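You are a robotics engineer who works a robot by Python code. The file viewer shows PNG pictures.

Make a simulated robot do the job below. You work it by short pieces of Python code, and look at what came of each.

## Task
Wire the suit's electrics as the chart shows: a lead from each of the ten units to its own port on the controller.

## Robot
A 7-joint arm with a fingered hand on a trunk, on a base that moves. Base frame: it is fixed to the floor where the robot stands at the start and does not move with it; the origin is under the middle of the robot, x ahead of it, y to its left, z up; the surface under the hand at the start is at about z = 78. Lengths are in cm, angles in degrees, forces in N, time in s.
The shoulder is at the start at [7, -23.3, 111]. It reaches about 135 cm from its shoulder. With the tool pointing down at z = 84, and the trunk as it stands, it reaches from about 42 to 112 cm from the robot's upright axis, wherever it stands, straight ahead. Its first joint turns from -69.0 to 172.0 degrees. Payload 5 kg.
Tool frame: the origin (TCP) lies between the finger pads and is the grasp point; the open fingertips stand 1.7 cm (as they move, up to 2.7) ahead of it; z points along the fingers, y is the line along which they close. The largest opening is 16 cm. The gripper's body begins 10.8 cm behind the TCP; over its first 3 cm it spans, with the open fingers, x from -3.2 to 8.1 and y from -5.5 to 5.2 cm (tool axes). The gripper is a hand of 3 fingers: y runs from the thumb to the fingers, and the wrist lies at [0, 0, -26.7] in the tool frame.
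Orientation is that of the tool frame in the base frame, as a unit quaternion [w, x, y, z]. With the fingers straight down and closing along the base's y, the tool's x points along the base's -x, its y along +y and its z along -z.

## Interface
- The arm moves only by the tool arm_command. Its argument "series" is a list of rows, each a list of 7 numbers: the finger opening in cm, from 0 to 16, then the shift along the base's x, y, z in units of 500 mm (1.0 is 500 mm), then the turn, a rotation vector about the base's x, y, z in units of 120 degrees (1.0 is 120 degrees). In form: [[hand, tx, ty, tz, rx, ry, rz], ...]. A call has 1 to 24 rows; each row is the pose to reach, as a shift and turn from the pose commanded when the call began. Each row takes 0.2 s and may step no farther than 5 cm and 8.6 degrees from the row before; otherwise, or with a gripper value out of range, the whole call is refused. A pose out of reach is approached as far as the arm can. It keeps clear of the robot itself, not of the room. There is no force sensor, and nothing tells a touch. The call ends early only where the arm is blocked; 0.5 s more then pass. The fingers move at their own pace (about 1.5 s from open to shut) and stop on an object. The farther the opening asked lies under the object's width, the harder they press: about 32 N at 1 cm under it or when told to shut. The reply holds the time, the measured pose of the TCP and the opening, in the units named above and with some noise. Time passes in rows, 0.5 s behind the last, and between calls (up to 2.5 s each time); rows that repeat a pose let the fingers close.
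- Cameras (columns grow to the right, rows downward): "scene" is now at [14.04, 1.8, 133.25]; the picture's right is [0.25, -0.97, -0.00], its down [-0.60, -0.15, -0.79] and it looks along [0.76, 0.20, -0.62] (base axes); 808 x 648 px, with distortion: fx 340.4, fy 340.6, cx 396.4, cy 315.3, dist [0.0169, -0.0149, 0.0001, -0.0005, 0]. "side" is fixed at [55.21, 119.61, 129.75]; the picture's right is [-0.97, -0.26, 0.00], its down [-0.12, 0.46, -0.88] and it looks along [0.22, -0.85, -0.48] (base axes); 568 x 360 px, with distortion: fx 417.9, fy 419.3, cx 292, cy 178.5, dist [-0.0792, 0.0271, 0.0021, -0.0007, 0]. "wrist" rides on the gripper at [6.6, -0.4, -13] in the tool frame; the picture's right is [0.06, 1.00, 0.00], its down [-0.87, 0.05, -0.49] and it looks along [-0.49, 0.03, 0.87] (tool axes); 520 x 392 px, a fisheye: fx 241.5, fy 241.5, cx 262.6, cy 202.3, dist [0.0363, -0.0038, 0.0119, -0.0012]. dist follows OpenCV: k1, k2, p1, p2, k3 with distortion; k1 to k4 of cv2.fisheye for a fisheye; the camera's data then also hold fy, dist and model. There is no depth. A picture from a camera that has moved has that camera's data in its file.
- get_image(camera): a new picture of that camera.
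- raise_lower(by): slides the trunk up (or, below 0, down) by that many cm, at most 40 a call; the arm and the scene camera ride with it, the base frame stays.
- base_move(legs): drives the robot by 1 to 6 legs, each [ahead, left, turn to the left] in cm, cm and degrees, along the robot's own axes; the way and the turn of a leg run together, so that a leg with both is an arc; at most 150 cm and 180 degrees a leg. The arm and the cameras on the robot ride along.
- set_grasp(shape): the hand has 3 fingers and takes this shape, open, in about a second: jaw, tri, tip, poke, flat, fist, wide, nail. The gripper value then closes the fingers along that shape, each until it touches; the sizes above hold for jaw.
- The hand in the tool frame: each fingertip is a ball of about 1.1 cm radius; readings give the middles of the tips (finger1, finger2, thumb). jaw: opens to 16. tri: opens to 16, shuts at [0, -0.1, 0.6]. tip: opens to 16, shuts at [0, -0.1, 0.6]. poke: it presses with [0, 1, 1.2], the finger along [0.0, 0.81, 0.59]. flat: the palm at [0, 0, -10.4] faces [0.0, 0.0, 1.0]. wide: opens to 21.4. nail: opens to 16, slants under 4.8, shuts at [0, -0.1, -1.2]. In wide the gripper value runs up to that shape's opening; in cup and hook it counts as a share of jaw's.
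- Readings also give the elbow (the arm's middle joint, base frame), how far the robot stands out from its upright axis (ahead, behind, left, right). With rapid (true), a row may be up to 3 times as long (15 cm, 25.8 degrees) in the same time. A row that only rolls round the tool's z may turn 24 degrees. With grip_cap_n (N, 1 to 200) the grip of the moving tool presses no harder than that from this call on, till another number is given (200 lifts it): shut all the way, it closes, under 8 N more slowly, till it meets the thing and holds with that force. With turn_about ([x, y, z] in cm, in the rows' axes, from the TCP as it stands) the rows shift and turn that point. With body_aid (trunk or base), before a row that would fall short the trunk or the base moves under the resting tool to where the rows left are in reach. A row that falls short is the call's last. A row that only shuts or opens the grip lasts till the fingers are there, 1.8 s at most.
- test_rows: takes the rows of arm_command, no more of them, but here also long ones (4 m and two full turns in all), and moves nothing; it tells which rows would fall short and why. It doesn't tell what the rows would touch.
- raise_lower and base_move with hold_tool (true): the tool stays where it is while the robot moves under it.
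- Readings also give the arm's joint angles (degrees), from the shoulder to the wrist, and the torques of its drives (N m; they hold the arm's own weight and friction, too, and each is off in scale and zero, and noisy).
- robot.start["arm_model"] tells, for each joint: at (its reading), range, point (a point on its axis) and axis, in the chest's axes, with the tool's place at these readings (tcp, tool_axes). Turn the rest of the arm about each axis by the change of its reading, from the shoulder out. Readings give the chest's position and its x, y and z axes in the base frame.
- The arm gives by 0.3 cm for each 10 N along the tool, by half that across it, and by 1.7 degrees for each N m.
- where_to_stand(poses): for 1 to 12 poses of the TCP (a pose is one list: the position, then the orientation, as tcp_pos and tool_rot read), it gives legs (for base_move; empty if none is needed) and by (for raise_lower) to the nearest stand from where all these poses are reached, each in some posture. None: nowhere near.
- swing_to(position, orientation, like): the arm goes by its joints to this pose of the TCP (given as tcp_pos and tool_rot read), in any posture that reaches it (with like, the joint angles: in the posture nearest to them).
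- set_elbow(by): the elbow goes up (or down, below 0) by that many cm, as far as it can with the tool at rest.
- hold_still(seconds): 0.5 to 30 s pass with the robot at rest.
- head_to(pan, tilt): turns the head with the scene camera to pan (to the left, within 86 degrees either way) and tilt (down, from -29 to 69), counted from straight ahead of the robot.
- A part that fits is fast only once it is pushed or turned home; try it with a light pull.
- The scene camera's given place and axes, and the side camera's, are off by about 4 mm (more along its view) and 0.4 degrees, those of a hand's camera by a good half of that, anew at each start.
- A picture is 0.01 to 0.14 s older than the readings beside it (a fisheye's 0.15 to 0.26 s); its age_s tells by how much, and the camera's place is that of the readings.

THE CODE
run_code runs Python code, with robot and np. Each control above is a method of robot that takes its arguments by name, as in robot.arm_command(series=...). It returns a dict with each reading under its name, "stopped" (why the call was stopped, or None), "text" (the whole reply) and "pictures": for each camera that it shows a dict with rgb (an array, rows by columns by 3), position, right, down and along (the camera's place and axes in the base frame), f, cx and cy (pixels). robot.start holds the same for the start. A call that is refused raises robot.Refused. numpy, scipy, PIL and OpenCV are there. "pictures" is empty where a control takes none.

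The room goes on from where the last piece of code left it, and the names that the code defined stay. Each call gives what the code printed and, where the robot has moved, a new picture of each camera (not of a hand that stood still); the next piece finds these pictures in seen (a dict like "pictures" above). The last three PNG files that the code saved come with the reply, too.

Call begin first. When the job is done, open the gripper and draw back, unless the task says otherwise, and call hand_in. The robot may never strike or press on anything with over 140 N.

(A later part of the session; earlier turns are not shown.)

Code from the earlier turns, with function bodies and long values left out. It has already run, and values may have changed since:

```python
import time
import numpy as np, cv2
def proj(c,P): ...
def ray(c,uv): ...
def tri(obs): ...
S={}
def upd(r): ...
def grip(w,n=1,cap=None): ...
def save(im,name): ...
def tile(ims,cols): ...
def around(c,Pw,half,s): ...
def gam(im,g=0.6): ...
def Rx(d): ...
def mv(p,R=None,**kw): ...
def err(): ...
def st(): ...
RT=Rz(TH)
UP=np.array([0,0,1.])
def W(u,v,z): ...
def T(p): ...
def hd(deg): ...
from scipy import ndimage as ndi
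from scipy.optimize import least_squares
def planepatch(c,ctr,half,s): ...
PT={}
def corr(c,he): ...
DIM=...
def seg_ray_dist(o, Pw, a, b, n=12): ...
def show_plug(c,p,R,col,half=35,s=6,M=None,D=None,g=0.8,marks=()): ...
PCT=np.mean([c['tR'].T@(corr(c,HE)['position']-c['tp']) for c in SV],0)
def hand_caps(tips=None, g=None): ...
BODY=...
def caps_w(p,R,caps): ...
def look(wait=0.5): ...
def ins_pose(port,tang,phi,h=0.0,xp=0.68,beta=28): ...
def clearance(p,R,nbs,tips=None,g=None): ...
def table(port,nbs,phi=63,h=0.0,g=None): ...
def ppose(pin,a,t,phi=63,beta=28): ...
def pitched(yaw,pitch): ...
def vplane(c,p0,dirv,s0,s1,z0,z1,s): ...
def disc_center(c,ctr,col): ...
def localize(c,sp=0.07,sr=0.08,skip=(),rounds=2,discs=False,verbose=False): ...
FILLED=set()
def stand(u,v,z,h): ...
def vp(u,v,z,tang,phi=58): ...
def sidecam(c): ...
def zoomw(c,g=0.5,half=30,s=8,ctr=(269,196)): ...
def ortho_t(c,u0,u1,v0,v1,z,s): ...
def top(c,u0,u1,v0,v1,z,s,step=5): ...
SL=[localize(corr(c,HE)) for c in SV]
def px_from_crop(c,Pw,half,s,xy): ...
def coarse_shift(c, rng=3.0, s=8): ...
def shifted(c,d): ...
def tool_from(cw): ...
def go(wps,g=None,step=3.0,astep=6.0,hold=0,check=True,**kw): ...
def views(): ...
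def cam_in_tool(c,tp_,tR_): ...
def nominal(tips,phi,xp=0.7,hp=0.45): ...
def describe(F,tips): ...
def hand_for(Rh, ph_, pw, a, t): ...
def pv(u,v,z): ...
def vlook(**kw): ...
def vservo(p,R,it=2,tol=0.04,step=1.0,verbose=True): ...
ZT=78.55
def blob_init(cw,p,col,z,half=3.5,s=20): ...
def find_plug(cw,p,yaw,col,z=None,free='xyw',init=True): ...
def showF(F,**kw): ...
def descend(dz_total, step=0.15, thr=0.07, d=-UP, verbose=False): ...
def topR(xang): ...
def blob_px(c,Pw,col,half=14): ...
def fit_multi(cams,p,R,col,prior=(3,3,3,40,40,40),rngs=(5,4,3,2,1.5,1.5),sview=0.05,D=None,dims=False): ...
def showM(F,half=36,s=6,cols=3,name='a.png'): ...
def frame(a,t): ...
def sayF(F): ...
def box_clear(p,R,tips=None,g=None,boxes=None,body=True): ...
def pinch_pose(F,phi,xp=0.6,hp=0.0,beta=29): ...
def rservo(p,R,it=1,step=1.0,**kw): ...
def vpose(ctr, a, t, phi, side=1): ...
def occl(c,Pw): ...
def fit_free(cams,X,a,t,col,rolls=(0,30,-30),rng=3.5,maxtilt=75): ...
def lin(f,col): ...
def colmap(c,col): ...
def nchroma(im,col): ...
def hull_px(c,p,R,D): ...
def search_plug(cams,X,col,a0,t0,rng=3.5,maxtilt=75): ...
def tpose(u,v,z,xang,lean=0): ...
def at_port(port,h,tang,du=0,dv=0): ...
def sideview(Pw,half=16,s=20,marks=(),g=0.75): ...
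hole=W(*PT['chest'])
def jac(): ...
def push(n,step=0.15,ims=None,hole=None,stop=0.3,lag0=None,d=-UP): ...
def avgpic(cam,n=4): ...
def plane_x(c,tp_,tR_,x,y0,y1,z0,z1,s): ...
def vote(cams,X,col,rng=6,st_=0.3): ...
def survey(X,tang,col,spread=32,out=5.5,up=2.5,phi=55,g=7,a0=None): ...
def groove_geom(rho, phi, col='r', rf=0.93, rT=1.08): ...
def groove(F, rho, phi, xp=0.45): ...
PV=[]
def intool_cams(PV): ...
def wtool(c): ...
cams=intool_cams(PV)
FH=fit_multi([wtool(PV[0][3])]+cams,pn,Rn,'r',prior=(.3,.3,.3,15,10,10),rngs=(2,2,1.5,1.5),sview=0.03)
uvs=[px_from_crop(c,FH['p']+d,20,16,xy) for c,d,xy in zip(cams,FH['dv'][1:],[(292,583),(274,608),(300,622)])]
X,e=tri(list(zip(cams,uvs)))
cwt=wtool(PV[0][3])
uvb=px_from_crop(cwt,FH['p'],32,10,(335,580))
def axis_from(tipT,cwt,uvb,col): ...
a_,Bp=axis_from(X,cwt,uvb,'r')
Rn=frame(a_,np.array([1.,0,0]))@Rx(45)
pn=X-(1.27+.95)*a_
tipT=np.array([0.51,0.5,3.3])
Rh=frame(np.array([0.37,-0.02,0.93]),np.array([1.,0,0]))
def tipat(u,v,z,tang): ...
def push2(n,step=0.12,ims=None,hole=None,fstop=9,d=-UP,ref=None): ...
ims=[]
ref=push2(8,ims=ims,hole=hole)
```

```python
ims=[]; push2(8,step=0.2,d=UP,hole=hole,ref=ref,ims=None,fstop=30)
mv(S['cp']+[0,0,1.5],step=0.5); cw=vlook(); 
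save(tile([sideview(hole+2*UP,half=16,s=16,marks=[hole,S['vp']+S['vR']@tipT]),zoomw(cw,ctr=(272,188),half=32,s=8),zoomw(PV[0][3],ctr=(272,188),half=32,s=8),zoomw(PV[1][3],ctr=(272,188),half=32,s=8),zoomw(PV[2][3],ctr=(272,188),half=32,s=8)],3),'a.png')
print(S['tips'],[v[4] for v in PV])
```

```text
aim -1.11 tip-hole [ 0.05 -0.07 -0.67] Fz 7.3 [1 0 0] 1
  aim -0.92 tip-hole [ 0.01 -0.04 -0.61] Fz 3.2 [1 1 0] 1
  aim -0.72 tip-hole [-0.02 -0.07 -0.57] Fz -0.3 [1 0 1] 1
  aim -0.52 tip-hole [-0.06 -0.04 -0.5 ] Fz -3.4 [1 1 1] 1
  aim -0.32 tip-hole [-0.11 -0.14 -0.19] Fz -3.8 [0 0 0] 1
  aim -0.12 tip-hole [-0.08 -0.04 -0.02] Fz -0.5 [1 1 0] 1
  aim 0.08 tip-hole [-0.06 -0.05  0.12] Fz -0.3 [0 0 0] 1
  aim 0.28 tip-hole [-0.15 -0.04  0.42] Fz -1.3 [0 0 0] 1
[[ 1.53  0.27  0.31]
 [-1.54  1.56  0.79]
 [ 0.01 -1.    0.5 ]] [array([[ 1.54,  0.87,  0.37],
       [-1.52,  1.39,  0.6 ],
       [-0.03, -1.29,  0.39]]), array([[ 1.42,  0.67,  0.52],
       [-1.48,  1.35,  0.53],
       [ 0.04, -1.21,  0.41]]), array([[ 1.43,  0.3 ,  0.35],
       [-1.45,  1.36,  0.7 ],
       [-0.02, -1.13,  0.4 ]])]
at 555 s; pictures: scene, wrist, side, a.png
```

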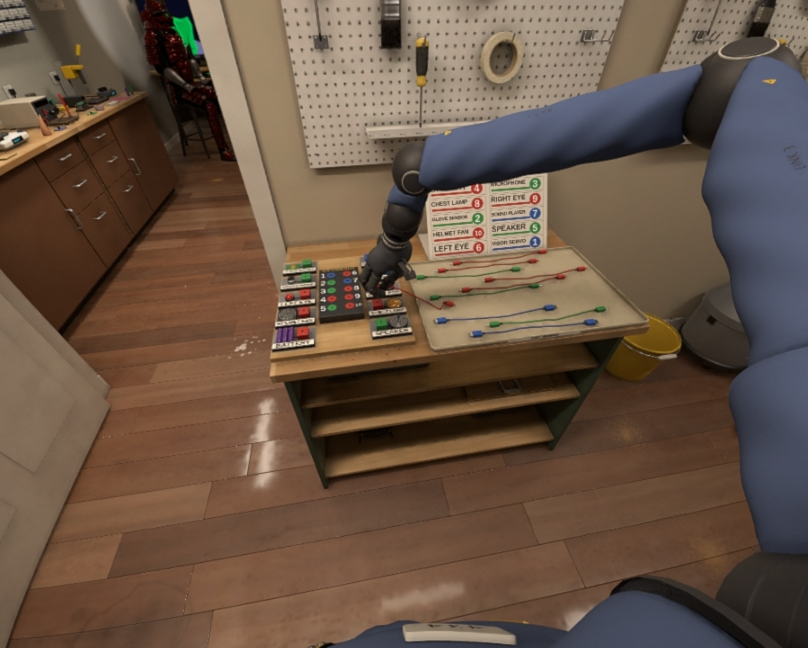

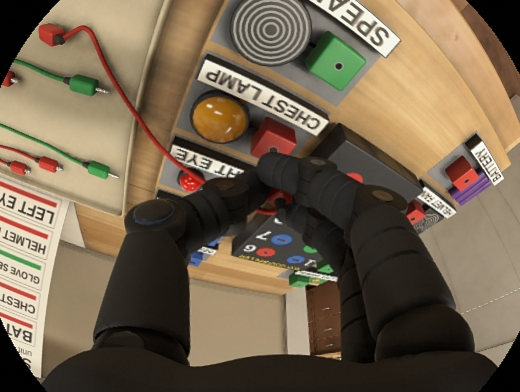

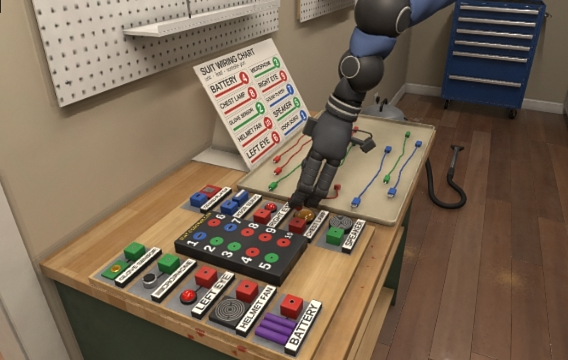

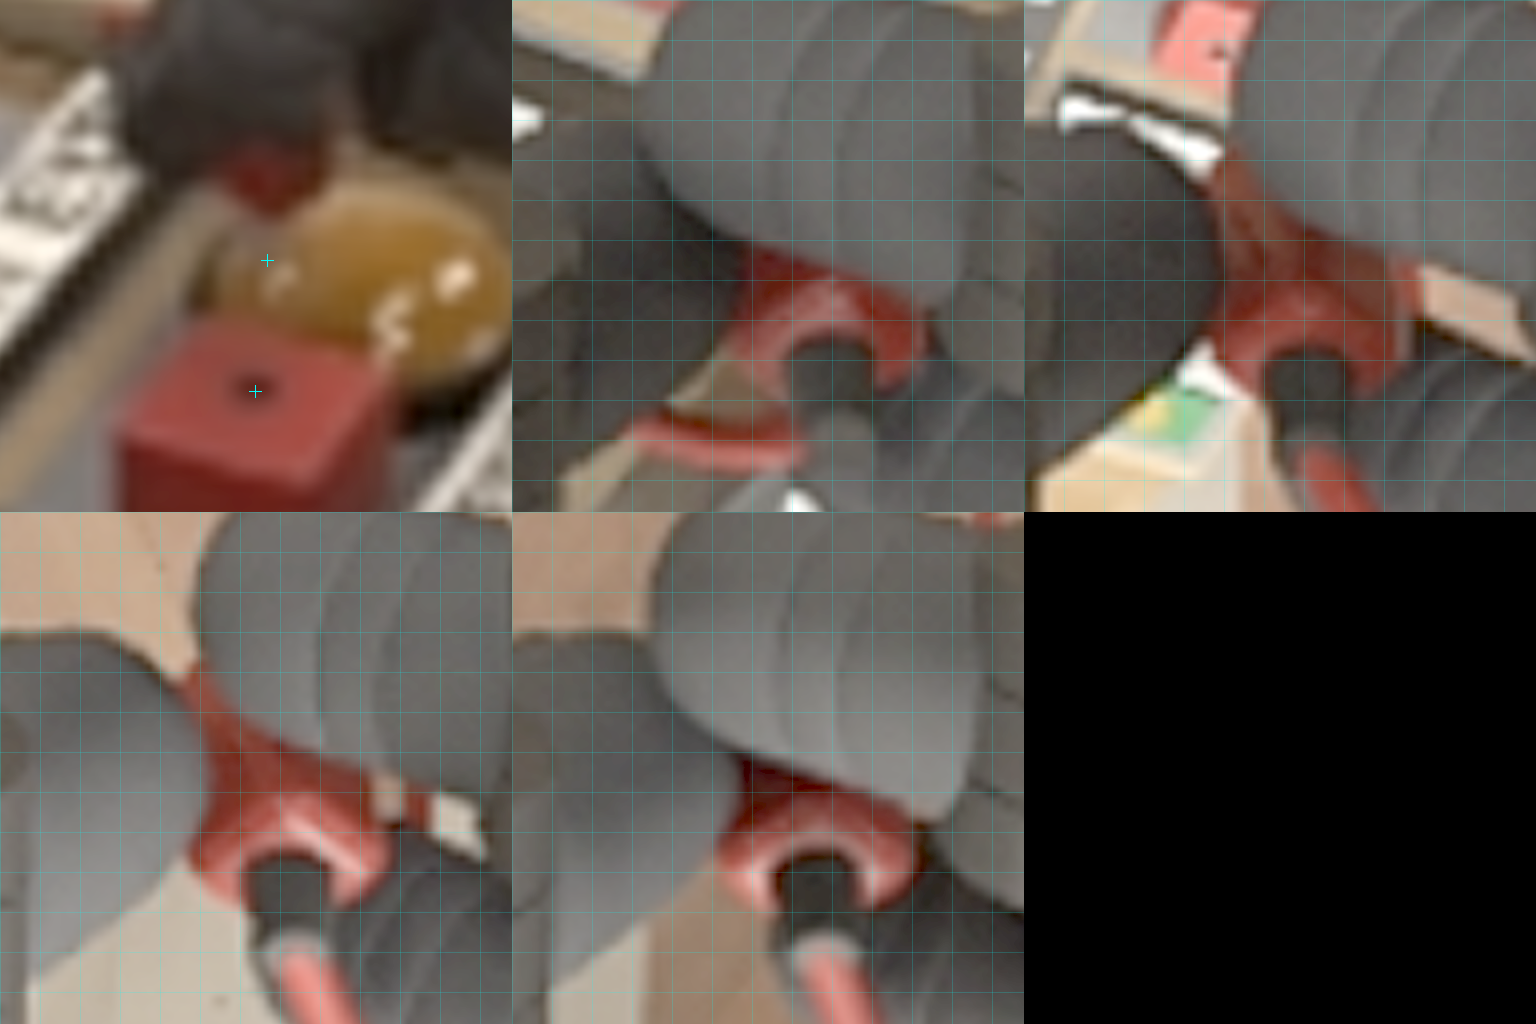

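```python
def rect(c,ctr,half,s,gray=True):
    n=int(2*half*s); U=(np.arange(n)+.5)/s-half; UU,VV=np.meshgrid(U,U,indexing='ij')
    Pw=np.array(ctr)+UU.ravel()[:,None]*RT[:,0]+VV.ravel()[:,None]*RT[:,1]; uv=proj(c,Pw).astype(np.float32)
    if 'gray' not in c: c['gray']=cv2.cvtColor(c['rgb'],cv2.COLOR_RGB2GRAY).astype(np.float32)
    h,w=c['gray'].shape
    if uv.min()<2 or uv[:,0].max()>w-3 or uv[:,1].max()>h-3: return None
    return cv2.remap(c['gray'],uv[:,0].reshape(n,n),uv[:,1].reshape(n,n),cv2.INTER_CUBIC)
def nz(a): a=a-a.mean(); return a/(np.linalg.norm(a)+1e-6)
def hidden(c,X,m=0.9):
    tp_,tR_=tool_from(c); X=np.atleast_2d(X); ok=np.ones(len(X),bool)
    for a,b,r in caps_w(tp_,tR_,hand_caps(c['tips'])+BODY[:1]): ok&=seg_ray_dist(c['position'],X,a,b,6)>r+m*0.6
    return ~ok
# height of the label tops
for k in ['chest','leye','sound','batt']:
    ctr=PT[k]+[-3.2,(-2 if PT[k][1]<70 else 2),0]; res=[]
    for z in np.arange(80.6,82.4,0.1):
        X=W(ctr[0],ctr[1],z); ps=[rect(c,X,0.7,20) for c in SL if not hidden(c,X)[0] and (c['position']-X)[2]/np.linalg.norm(c['position']-X)>0.7]
        ps=np.array([nz(p) for p in ps if p is not None]); res.append((np.linalg.norm(ps.mean(0)),z,len(ps)))
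    print(k,max(res))
```

```text
chest (np.float32(0.9836514), np.float64(81.09999999999997), 7)
leye (np.float32(0.9733424), np.float64(81.09999999999997), 10)
sound (np.float32(0.83916956), np.float64(81.09999999999997), 7)
batt (np.float32(0.9646319), np.float64(81.09999999999997), 3)
at 555 s; pictures: none, as the robot has not moved
```

```python
cands=[]
for k in PT:
    p=PT[k]
    if k[0]=='p':
        sg=1 if p[1]>74 else -1
        cands+=[(p+[0,sg*2.3,0],0.9),(p,0.75),(p+[0,-sg*1.0,0],0.7),(p+[-1.0,0,0],0.7)]
    else:
        sg=1 if p[1]>74 else -1
        for dv_ in np.arange(-1.6,6.1,1.25): cands.append((np.array([p[0]-3.2,p[1]+sg*dv_,81.1]),0.65))
        cands.append((p,0.7))
for dv_ in np.arange(-4,4.1,1.6): cands.append((np.array([79.0,74+dv_,82.5]),0.7))
PATCH=[]; PS=16
for p,half in cands:
    X=W(*p); vs=[]
    for c in SL:
        d=c['position']-X; q=(d[2]/np.linalg.norm(d))**2/np.linalg.norm(d)
        if d[2]/np.linalg.norm(d)<0.6 or hidden(c,X,2.0)[0]: continue
        r_=rect(c,X,half,PS)
        if r_ is not None: vs.append((q,len(vs),nz(r_)))
    if len(vs)<2: continue
    vs.sort(reverse=True); arr=np.array([v[2] for v in vs[:5]]); med=nz(np.median(arr,0)); good=[a for a in arr if (a*med).sum()>0.85][:3]
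    if len(good)<2: continue
    PATCH.append((X,half,nz(np.mean(good,0)).astype(np.float32)))
print(len(cands),len(PATCH))
lib14=r'''
def match_patches(c,srch=0.4,thr=0.8):
    XX=np.array([p[0] for p in PATCH]); hid=hidden(c,XX) if c.get('cam')=='wrist' else np.zeros(len(XX),bool); X=[];U=[];Wt=[]
    m=int(round(srch*PS))
    for (P0,half,ref),h in zip(PATCH,hid):
        d=c['position']-P0; dist=np.linalg.norm(d)
        if h or d[2]/dist<0.33: continue
        n=ref.shape[0]; im=rect(c,P0,(n+2*m)/2/PS+1e-6,PS)
        if im is None or im[m:-m,m:-m].std()<4: continue
        sg=max(0.1,(dist/c['f']/(d[2]/dist)**0.5*0.6)**2*PS**2-0.6)**0.5
        r=cv2.matchTemplate(im,cv2.GaussianBlur(ref,(0,0),sg,borderType=cv2.BORDER_REPLICATE),cv2.TM_CCOEFF_NORMED); i,j=np.unravel_index(r.argmax(),r.shape)
        if r[i,j]<thr or i in(0,2*m) or j in(0,2*m): continue
        g=np.array([r[i+1,j]-r[i-1,j],r[i,j+1]-r[i,j-1]])/2; hxy=(r[i+1,j+1]+r[i-1,j-1]-r[i+1,j-1]-r[i-1,j+1])/4
        H=np.array([[r[i+1,j]+r[i-1,j]-2*r[i,j],hxy],[hxy,r[i,j+1]+r[i,j-1]-2*r[i,j]]])
        if np.linalg.eigvalsh(H).max()>-0.004: continue
        o=(np.array([i,j])-m-np.linalg.solve(H,g))/PS
        X.append(P0); U.append(proj(c,P0+RT@np.r_[o,0])[0]); Wt.append(1/(0.12+1.2*(1-r[i,j])))
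    return np.array(X),np.array(U),np.array(Wt)
def localize2(c,sp=0.06,sr=0.08,verbose=False,srch=0.4,rounds=1):
    c0=c; x=np.zeros(6); c=dict(c); c['nl']=0
    for rnd in range(rounds):
        X,U,w=match_patches(corr(c0,x),srch if rnd==0 else 0.3)
        if len(X)<2: return c
        s=least_squares(lambda x:np.r_[((proj(corr(c0,x),X)-U)*w[:,None]).ravel(),x/[sp,sp,sp,sr,sr,sr]],x,loss='cauchy',f_scale=1.5); x=s.x
    c=corr(c0,x); c['nl']=len(X); c['lrms']=float(np.median(np.abs(proj(c,X)-U)))
    if verbose: print('loc',len(X),x,round(c['lrms'],2))
    return c
def vlook(wait=0.5,**kw):
    cw=localize2(look(wait),**kw); S['vp'],S['vR']=tool_from(cw); cw['tp'],cw['tR']=S['vp'],S['vR']; return cw
'''
open('lib14.py','w').write(lib14); exec(lib14)
t0=time.time()
for i in range(3):
    cw=vlook(verbose=True); print(T(S['vp']),T(S['mp']),T(S['cp']-S['vp'])); mv(S['cp']+[0,0,-0.3])
print(time.time()-t0)
```

```text
126 125
loc 44 [ 0.    0.07  0.14 -0.1  -0.   -0.01] 0.07
[61.54 63.34 87.25] [61.39 63.26 87.27] [-0.11 -0.16  0.01]
loc 45 [-0.07  0.01  0.11 -0.    0.01  0.05] 0.09
[61.48 63.29 86.97] [61.37 63.31 87.04] [-0.05 -0.11 -0.01]
loc 40 [0.03 0.05 0.11 0.02 0.02 0.02] 0.07
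[61.49 63.33 86.62] [61.41 63.24 86.65] [-0.06 -0.14  0.04]
14.31224274635315
at 558 s; pictures: scene, wrist, side
```

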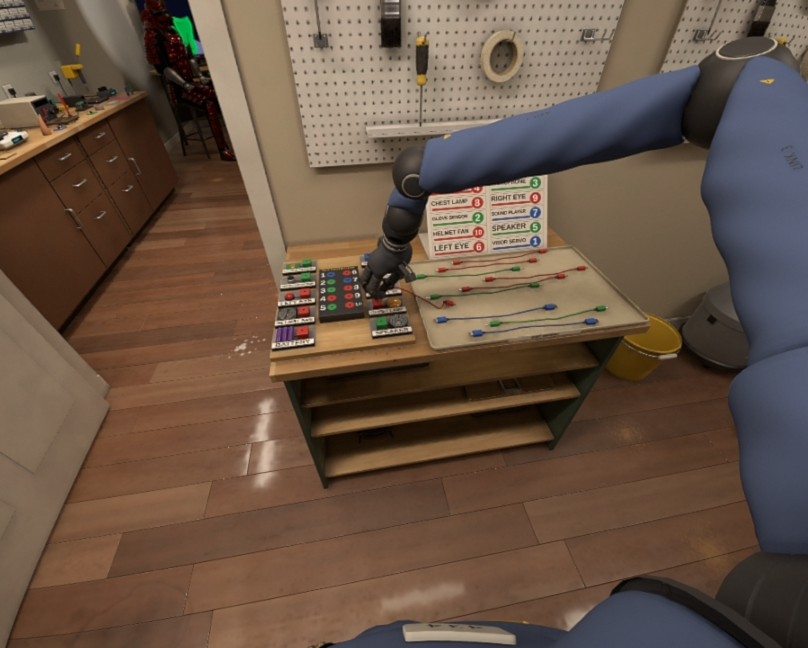

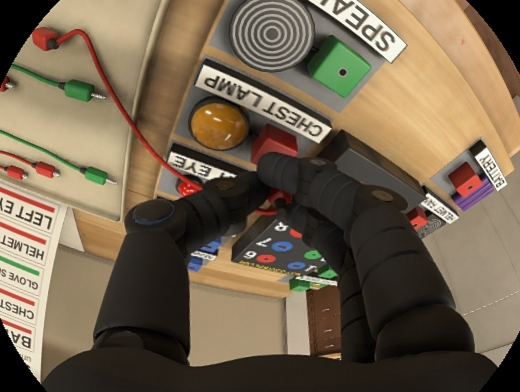

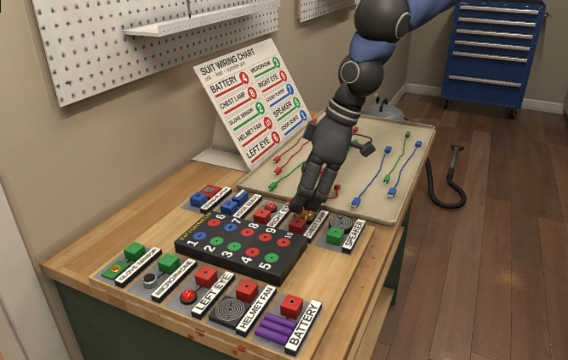

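```python
def tau_ref(n=3):
    taus=[]
    for i in range(n): upd(robot.hold_still(seconds=0.5)); taus.append(S['r']['joint torques'])
    return np.mean(taus,0)
def push3(steps,hole,ref,fstop=9,d=-UP,ims=None,fmin=-99):
    J=jac(); t0=np.array(S['r']['fingertips']); out=[]
    for step in steps:
        mv(S['cp']+d*step); taus=[S['r']['joint torques']]; cw=vlook(); taus.append(S['r']['joint torques'])
        dt=np.mean(taus,0)-ref; fz=-(J[2]@dt)/(J[2]@J[2])
        tw=S['vp']+S['vR']@tipT; lag=T(S['vp']-(S['cp']-S['off']))
        print('  tip-hole',T(tw-hole),'lag',lag,'Fz %.1f'%fz,S['tips'][:,1],cw['nl']); out.append((T(tw-hole),lag,fz))
        if ims is not None: ims.append(zoomw(cw,ctr=(272,188),half=28,s=6))
        if fz>fstop or fz<fmin: break
    return out
cw=vservo(*at_port('chest',0.3,205),it=2,tol=0.03); ref=tau_ref()
ims=[]; o=push3([0.3,0.2,0.2,0.2,0.2,0.15,0.15,0.15,0.15,0.15,0.15],hole,ref,fstop=17,ims=ims); ims.append(sideview(hole+UP,half=14,s=12)); save(tile(ims,4),'a.png')
```

```text
  vservo [ 0.03  0.02 -0.04] [ 0.06 -0.19  0.08] 41
  vservo [ 0.02 -0.    0.01] [ 0.05 -0.18  0.09] 41
  tip-hole [-0.01  0.02  0.04] lag [0.01 0.03 0.06] Fz 0.6 [ 0.27  1.56 -1.  ] 42
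  tip-hole [ 0.09  0.02 -0.17] lag [0.12 0.02 0.05] Fz 0.3 [ 0.27  1.56 -1.  ] 44
  tip-hole [ 0.09  0.03 -0.3 ] lag [0.12 0.04 0.12] Fz 2.0 [ 0.15  1.54 -1.  ] 44
  tip-hole [ 0.07  0.01 -0.41] lag [0.09 0.02 0.2 ] Fz 3.8 [ 0.15  1.54 -1.  ] 38
  tip-hole [ 0.1   0.02 -0.52] lag [0.12 0.02 0.29] Fz 4.7 [ 0.15  1.54 -1.  ] 41
  tip-hole [ 0.11  0.04 -0.6 ] lag [0.12 0.04 0.37] Fz 6.9 [ 0.15  1.54 -1.  ] 39
  tip-hole [ 0.08 -0.   -0.64] lag [ 0.1  -0.01  0.47] Fz 9.4 [ 0.15  1.54 -1.  ] 41
  tip-hole [ 0.15  0.01 -0.73] lag [0.16 0.   0.53] Fz 10.7 [ 0.15  1.54 -1.  ] 41
  tip-hole [ 0.15  0.02 -0.78] lag [0.16 0.02 0.63] Fz 12.4 [ 0.15  1.54 -1.  ] 38
  tip-hole [ 0.15  0.02 -1.12] lag [0.16 0.01 0.44] Fz 9.9 [ 0.15  1.54 -1.  ] 37
  tip-hole [ 0.17  0.02 -1.14] lag [0.18 0.01 0.57] Fz 13.1 [ 0.15  1.54 -1.  ] 35
at 573 s; pictures: scene, wrist, side, a.png
```

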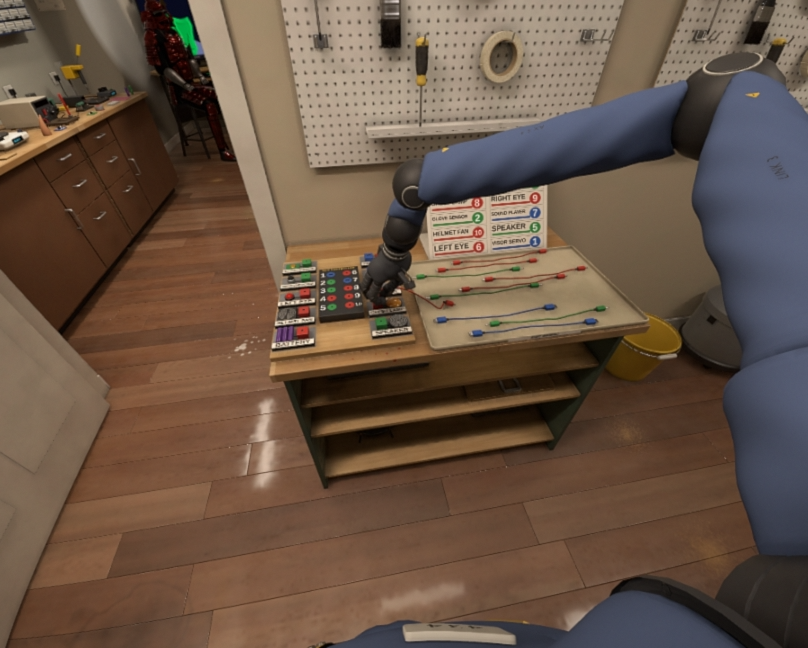

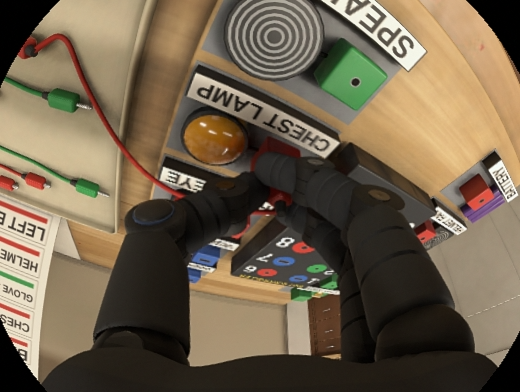

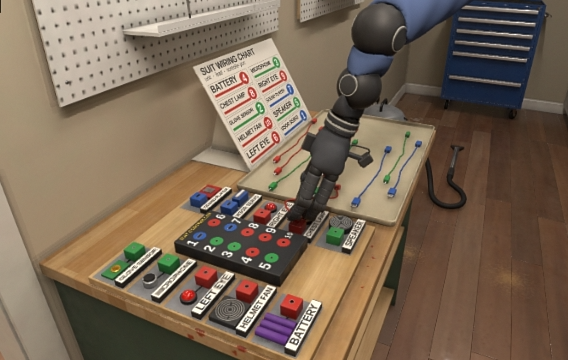

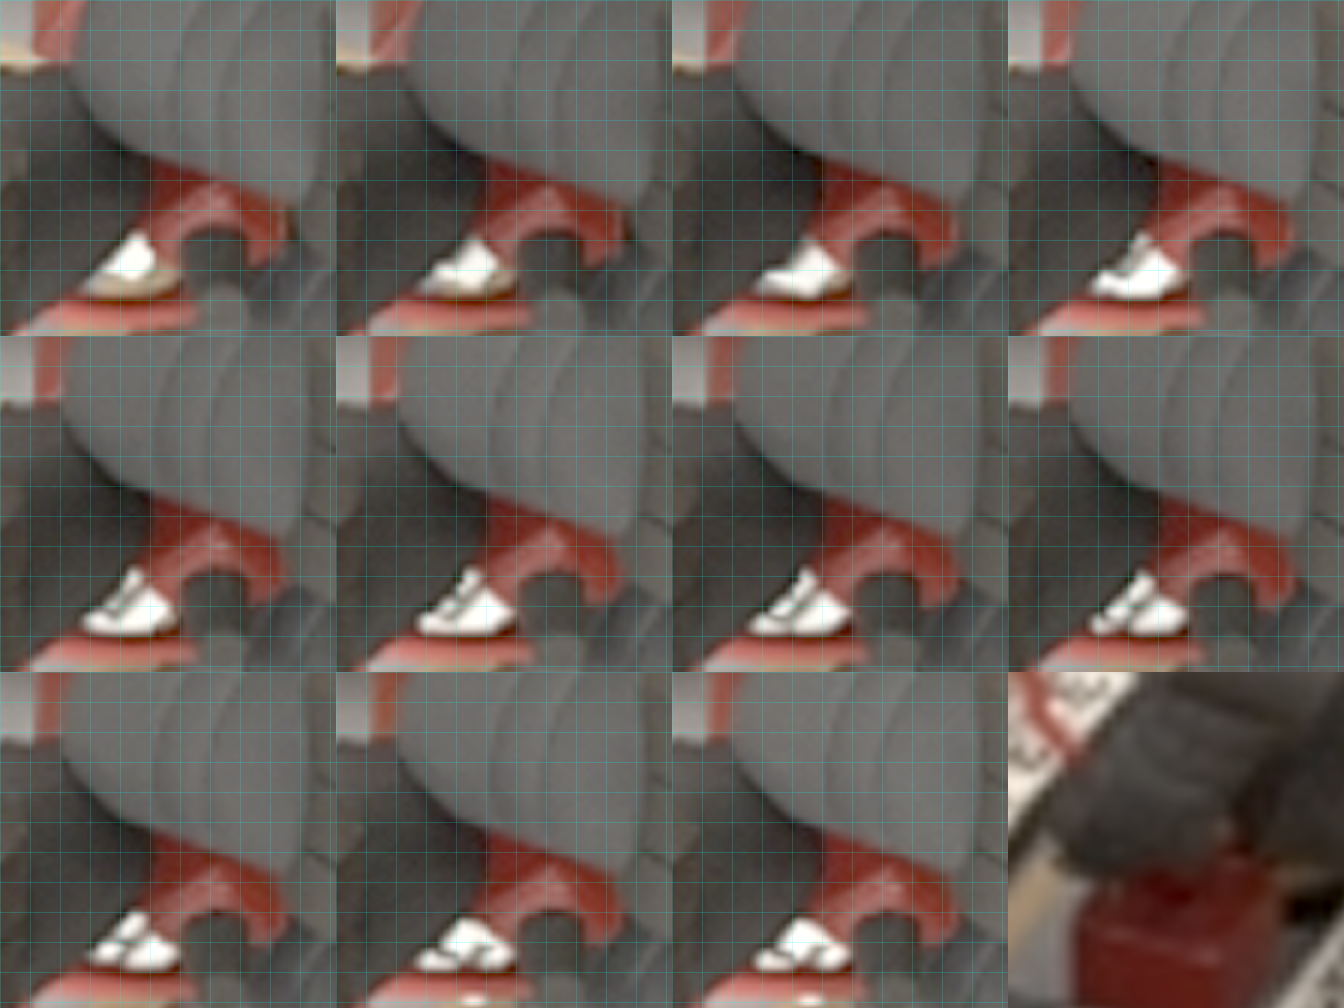

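```python
o=push3([0.15],hole,ref,fstop=20)
o=push3([0.4,0.25,0.15,0.12,0.1],hole,ref,d=UP,fstop=30,fmin=-4)
mv(S['cp']-[0,0,0.25]); 
grip(1.7,2,cap=8); print(S['r']['fingertips']); grip(2.4,2)
mv(S['cp']+hd(205)*0.3+[0,0,1],step=0.5); mv(S['cp']+hd(205)*2+[0,0,4],step=1)
FILLED.add('chest')
cw=vlook()
save(tile([sideview(hole+2*UP,half=20,s=14),gam(around(cw,hole+1.3*UP,40,7),0.6)],2),'a.png')
```

```text
tip-hole [ 0.21  0.01 -1.19] lag [0.21 0.   0.67] Fz 14.0 [ 0.15  1.54 -1.  ] 39
  tip-hole [ 0.16 -0.   -1.13] lag [ 0.17 -0.    0.33] Fz 7.6 [ 0.15  1.54 -1.  ] 38
  tip-hole [ 0.17 -0.01 -1.1 ] lag [ 0.19 -0.    0.11] Fz 2.4 [ 0.15  1.54 -1.  ] 39
  tip-hole [ 0.12  0.01 -1.05] lag [0.14 0.01 0.02] Fz 0.0 [ 0.15  1.54 -1.  ] 41
  tip-hole [ 0.1   0.01 -1.03] lag [ 0.13  0.02 -0.08] Fz -1.9 [ 0.15  1.54 -1.  ] 41
  tip-hole [ 0.06  0.02 -0.96] lag [ 0.09  0.03 -0.12] Fz -5.3 [ 0.15  1.51 -1.  ] 39
[[1.51, 1.93, 0.72], [-1.48, 2.03, 0.63], [-0.05, -2.01, 0.45]]
at 584 s; pictures: scene, wrist, side, a.png
```

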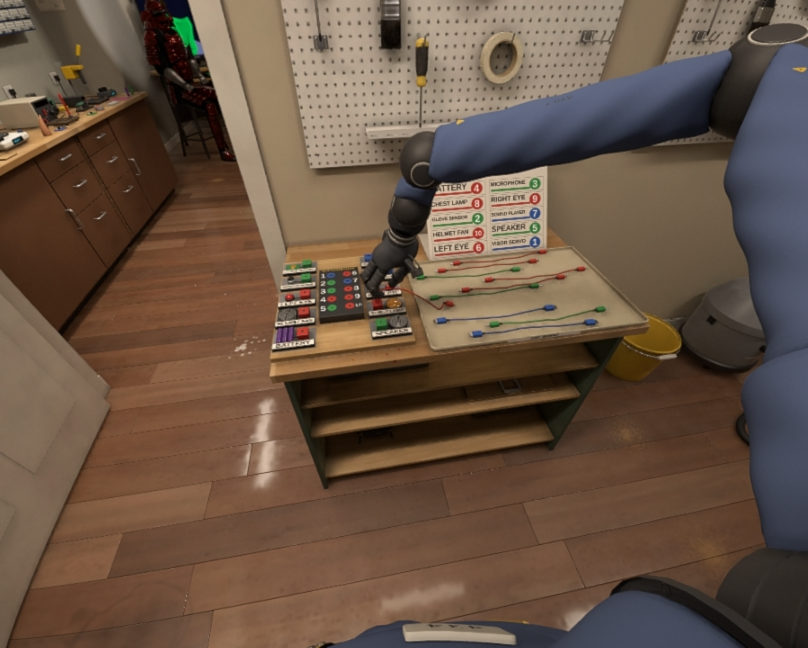

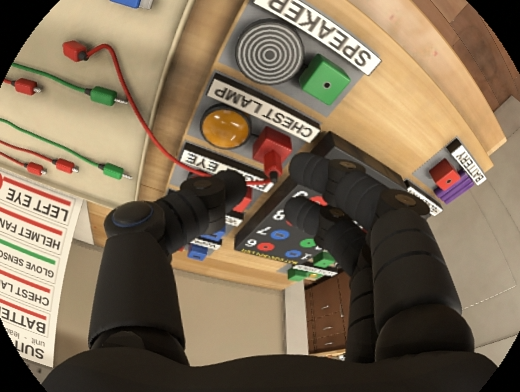

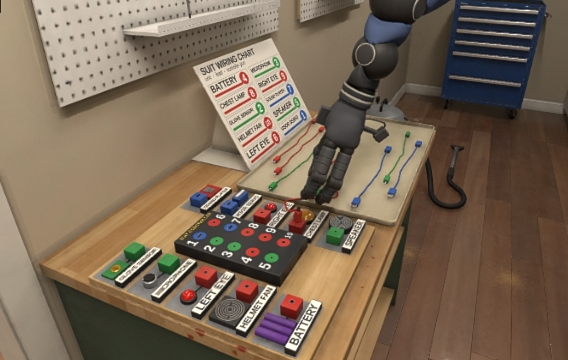

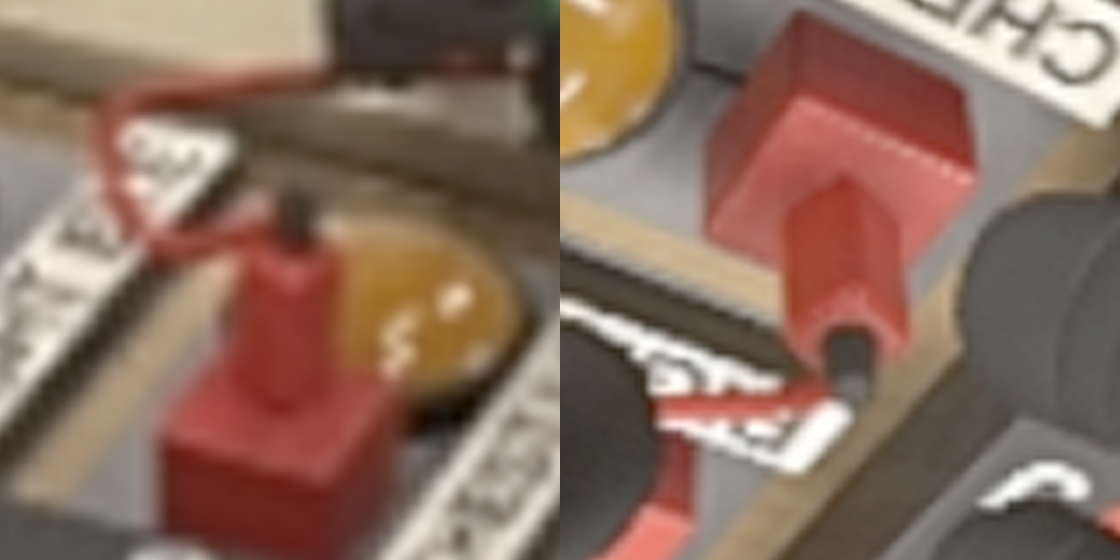

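```python
import inspect, time
cw,cs,cd=views()
save(tile([cs['rgb'],cd['rgb']],2),'a.png'); save(top(cs,38,95,15,98,79.5,11),'b.png'); save(cw['rgb'],'c.png'); st()
```

```text
t 584.2 p [68.88 51.58 89.3 ] err [-0.02  0.   -0.06] [-0.    0.23 -0.04] q [ 110.2   34.2 -116.2  107.7  -55.8   -3.9   47.5] g 2.33
at 584 s; pictures: scene, wrist, side, a.png, b.png, c.png
```

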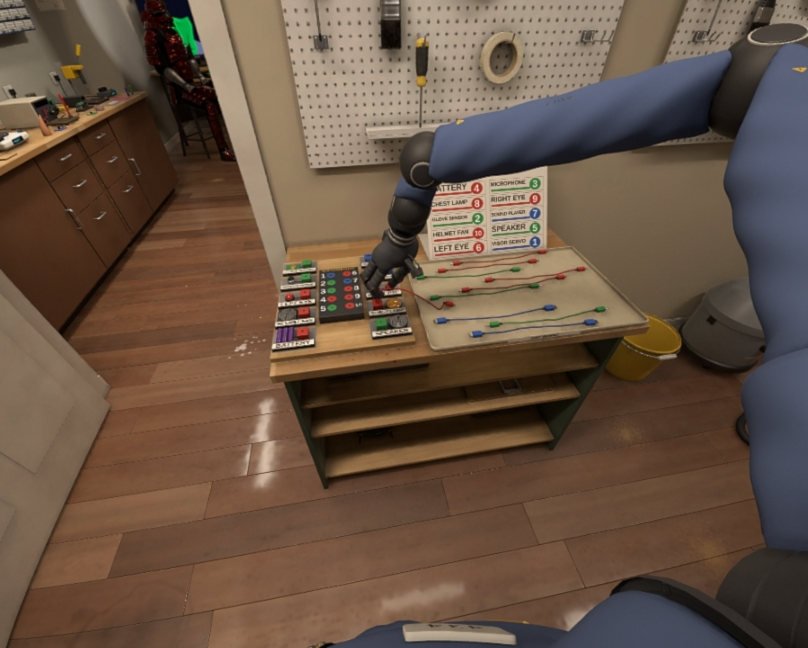

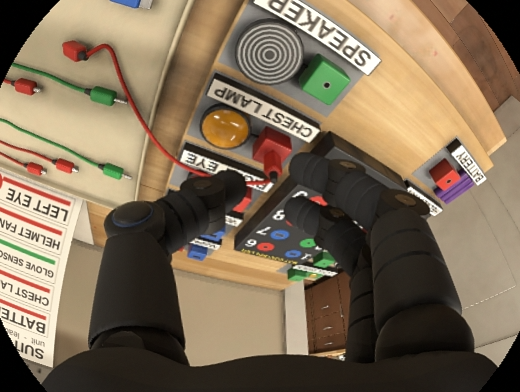

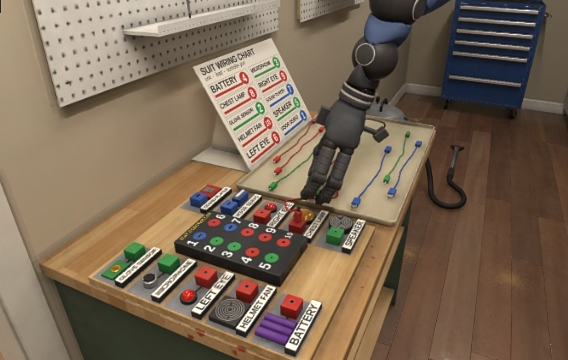

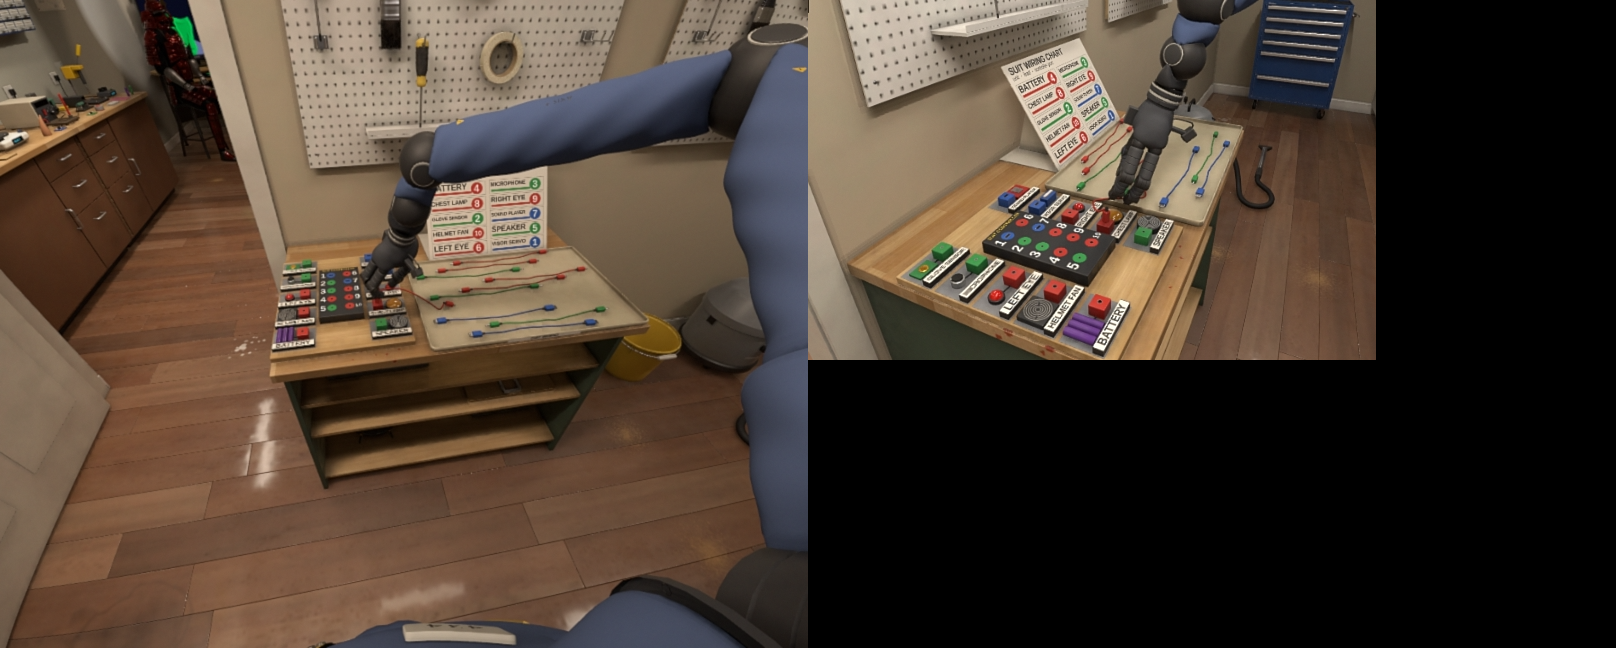

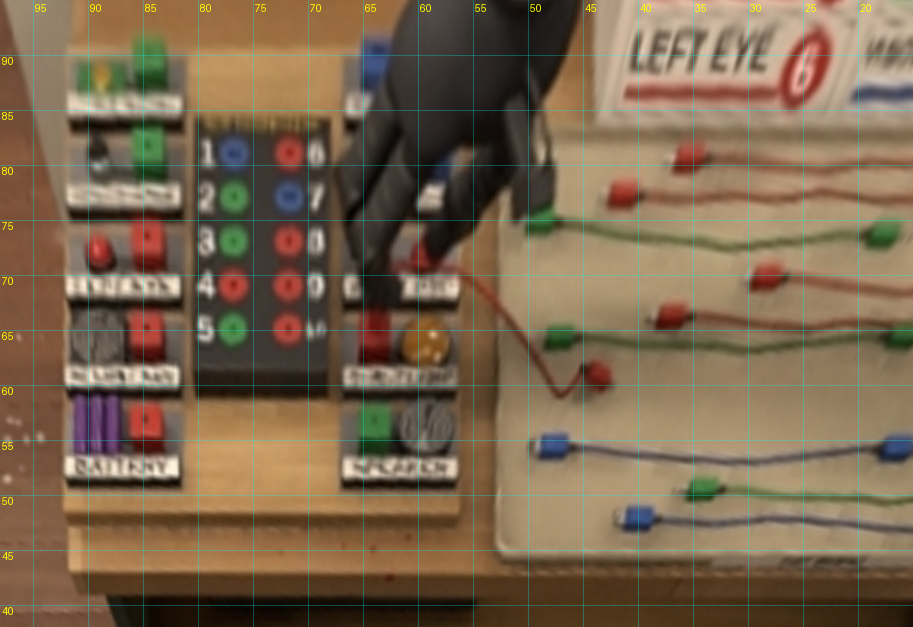

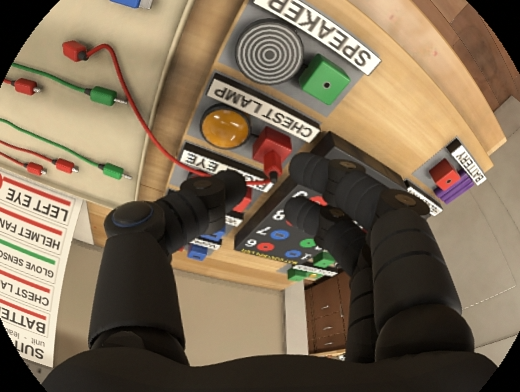

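```python
mv(S['cp']+UP*6,g=2.4)
ims=[]
for nm,tg in [('p7',180),('p1',180),('visor',180)]:
    X=W(*PT[nm]); p,R=vpose(X+UP*7+hd(180)*(-4.0),-UP,hd(tg),85)
    print(nm,box_clear(p,R,g=8,boxes=['ctl','left','right','shelf','wall']))
    mv(p,R,g=8); cw=vlook(0.8); print(T(cw['position']-X),cw['nl'])
    for k in ('p7','p1','visor','sound'):
        ims.append(gam(planepatch(cw,W(*PT[k]),1.6,90)[0][::-1,::-1],0.7))
save(tile(ims,4),'a.png')
```

```text
p7 {'ctl': 5.81, 'left': 7.61, 'right': 6.29, 'shelf': 13.82, 'wall': 23.63}
[-3.57 -0.77 19.85] 57
p1 {'ctl': 5.93, 'left': 6.22, 'right': 7.36, 'shelf': 12.45, 'wall': 19.81}
[-3.63 -0.63 19.79] 49
visor {'ctl': 5.45, 'left': 12.42, 'right': 5.92, 'shelf': 7.84, 'wall': 18.5}
[-3.74 -0.57 19.85] 56
at 592 s; pictures: scene, wrist, side, a.png
```

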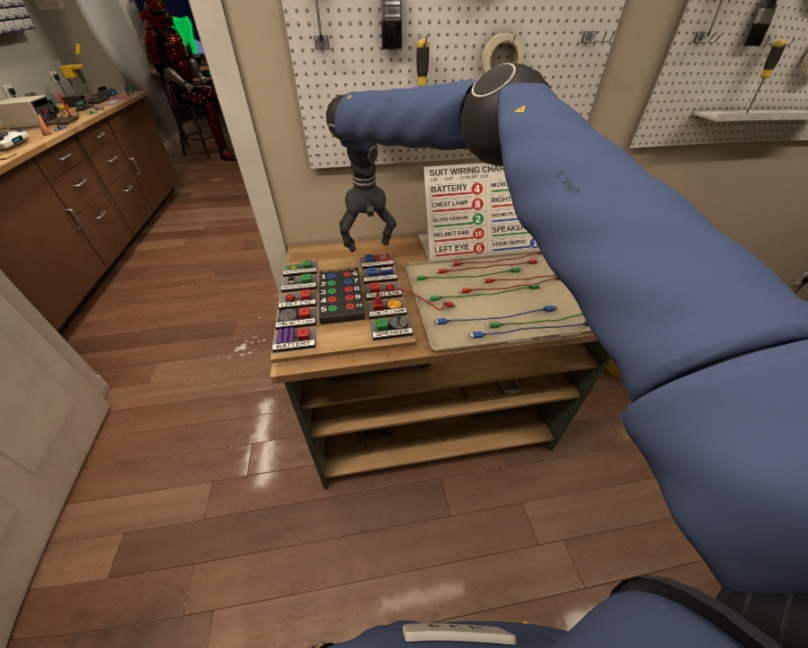

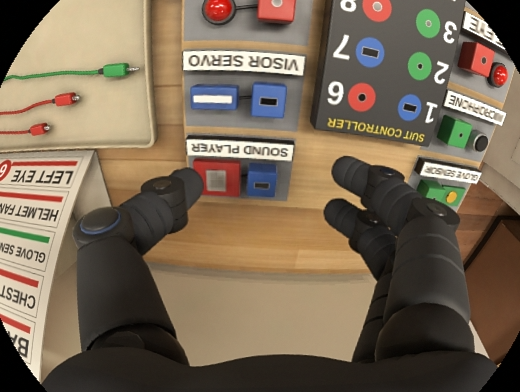

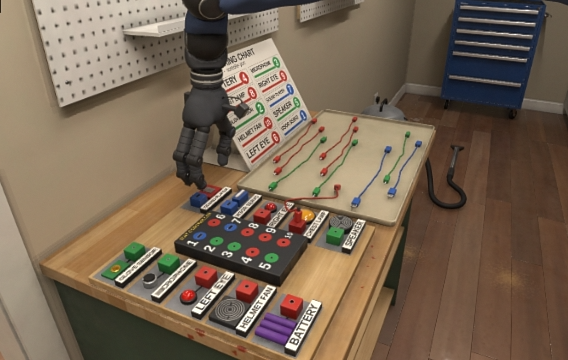

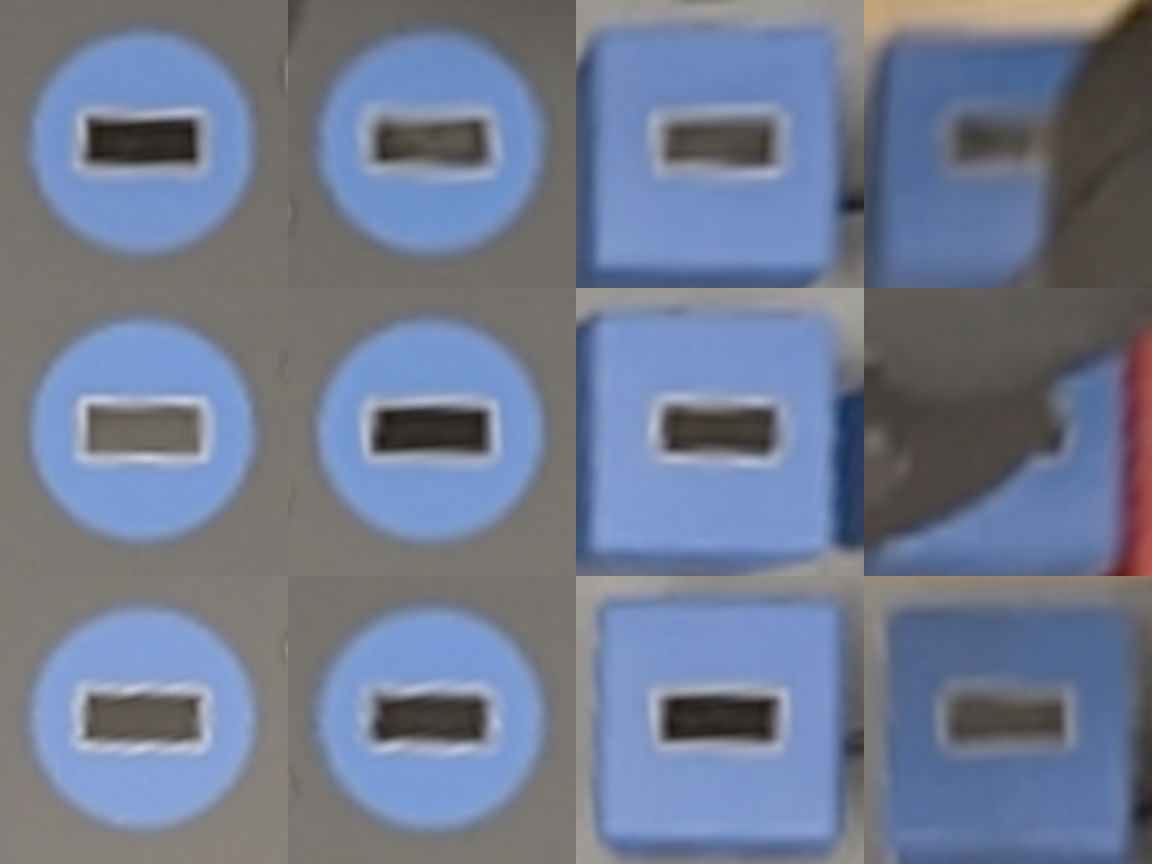

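```python
print(DIM,ZT)
mv(*tpose(60,50,95,180),g=5)
mv(*tpose(54.6,49,86,-90),g=5)
cw=vlook(0.8); print(cw['nl']); save(top(cw,42,62,30,58,79.2,30),'a.png'); st()
```

```text
{'r': {'L': 2.54, 'w': 1.24, 'h': 1.24, 'rad': 0.28, 'tip': 0.95, 'tw': 0.55, 'th': 0.55}, 'g': {'L': 2.54, 'w': 1.24, 'h': 1.24, 'rad': 0.28, 'tip': 1.4, 'tw': 0.35, 'th': 0.35}, 'b': {'L': 2.5, 'w': 1.6, 'h': 0.9, 'rad': 0.24, 'tip': 0.8, 'tw': 1.2, 'th': 0.45}} 78.55
23
t 598.6 p [61.99 39.47 86.  ] err [0.05 0.15 0.  ] [ 0.16 -0.01 -0.16] q [ 113.7   34.8 -125.2  101.7  -65.6   14.5  -25.7] g 5.06
at 599 s; pictures: scene, wrist, side, a.png
```

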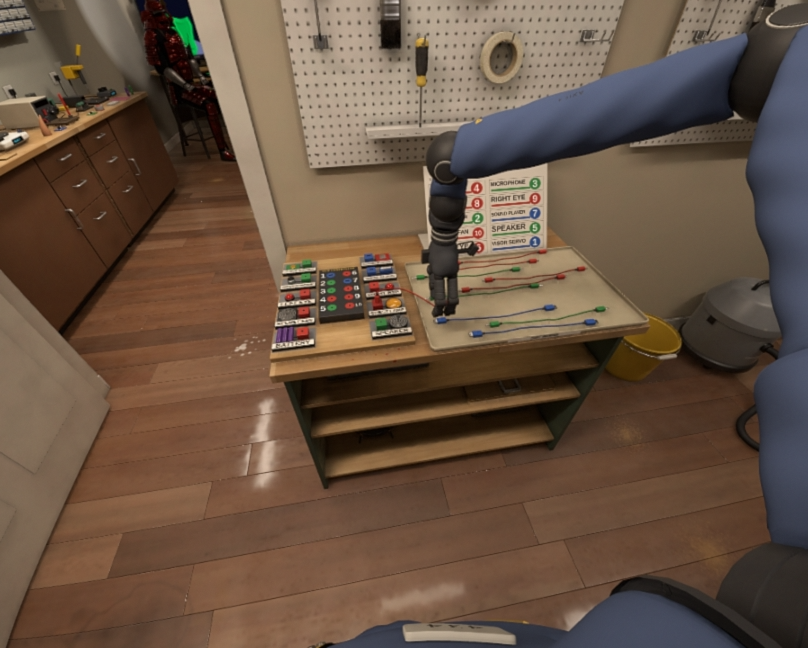

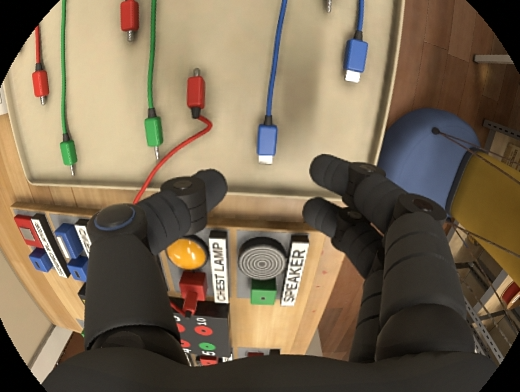

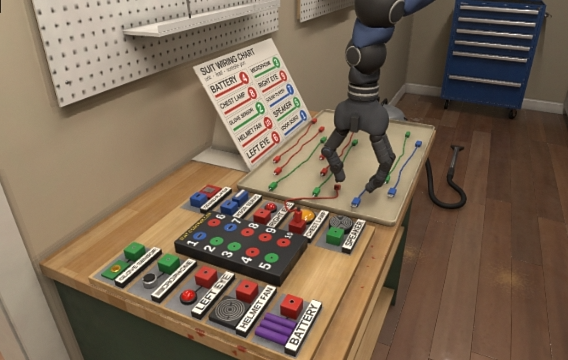

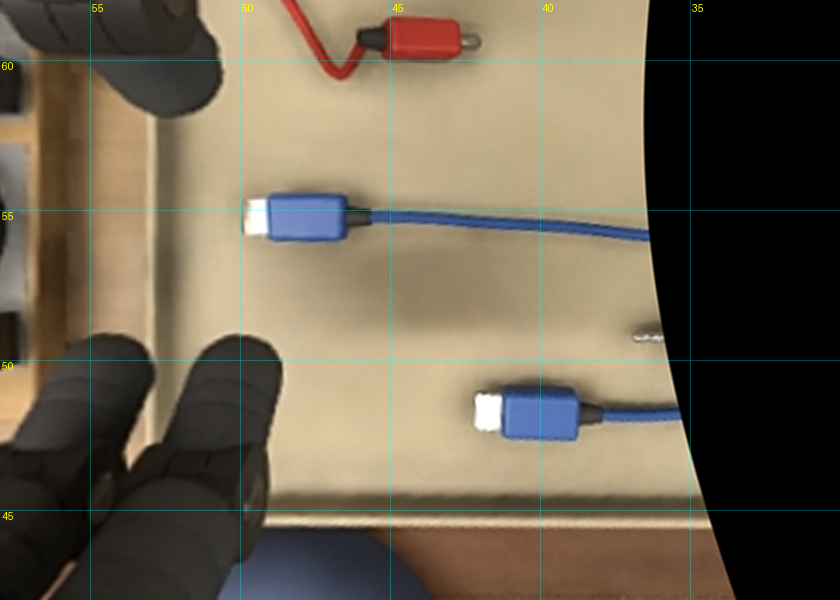

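```python
def blob_init(cw,p,col,z,half=3.0,s=20):
    u,v=T(p)[:2]; im=ortho_t(cw,u-half,u+half,v-half,v+half,z,s); m=colmap({'rgb':im},col)>0.5
    m=ndi.binary_closing(m,iterations=2); m=cv2.morphologyEx(m.astype(np.uint8),cv2.MORPH_OPEN,cv2.getStructuringElement(cv2.MORPH_ELLIPSE,(15,15)))
    lab,n=ndi.label(m); best=None
    for k in range(1,n+1):
        yy,xx=np.nonzero(lab==k); U=u+half-(yy+.5)/s; Vv=v+half-(xx+.5)/s; d=np.hypot(U.mean()-u,Vv.mean()-v)
        if len(U)>1.2*s*s and (best is None or d<best[0]):
            w_,e_=np.linalg.eigh(np.cov(U,Vv)); best=(d,U.mean(),Vv.mean(),np.degrees(np.arctan2(e_[1,1],e_[0,1])))
    return best
F=find_plug(cw,(54.8,47.8),90,'b'); ims=[showF(F)]
u,v,_=T(F['p'])
cw=rservo(*tpose(u,v,81.3,F['yaw']-180),g=2.8,step=2)
F=find_plug(cw,(u,v),F['yaw'],'b',init=False); ims.append(showF(F))
print(T(S['mp']),S['tips'])
save(tile(ims,2),'a.png')
```

```text
plug [54.74 47.8  79.  ] yaw 89.4 [69] rms 0.16 bias -0.15
 plug [54.51 47.76 79.  ] yaw 89.9 [84] rms 0.42 bias 0.10
[54.55 47.78 81.33] [[ 1.52  2.55  0.64]
 [-1.47  2.41  0.62]
 [-0.01 -2.62  0.37]]
at 601 s; pictures: scene, wrist, side, a.png
```

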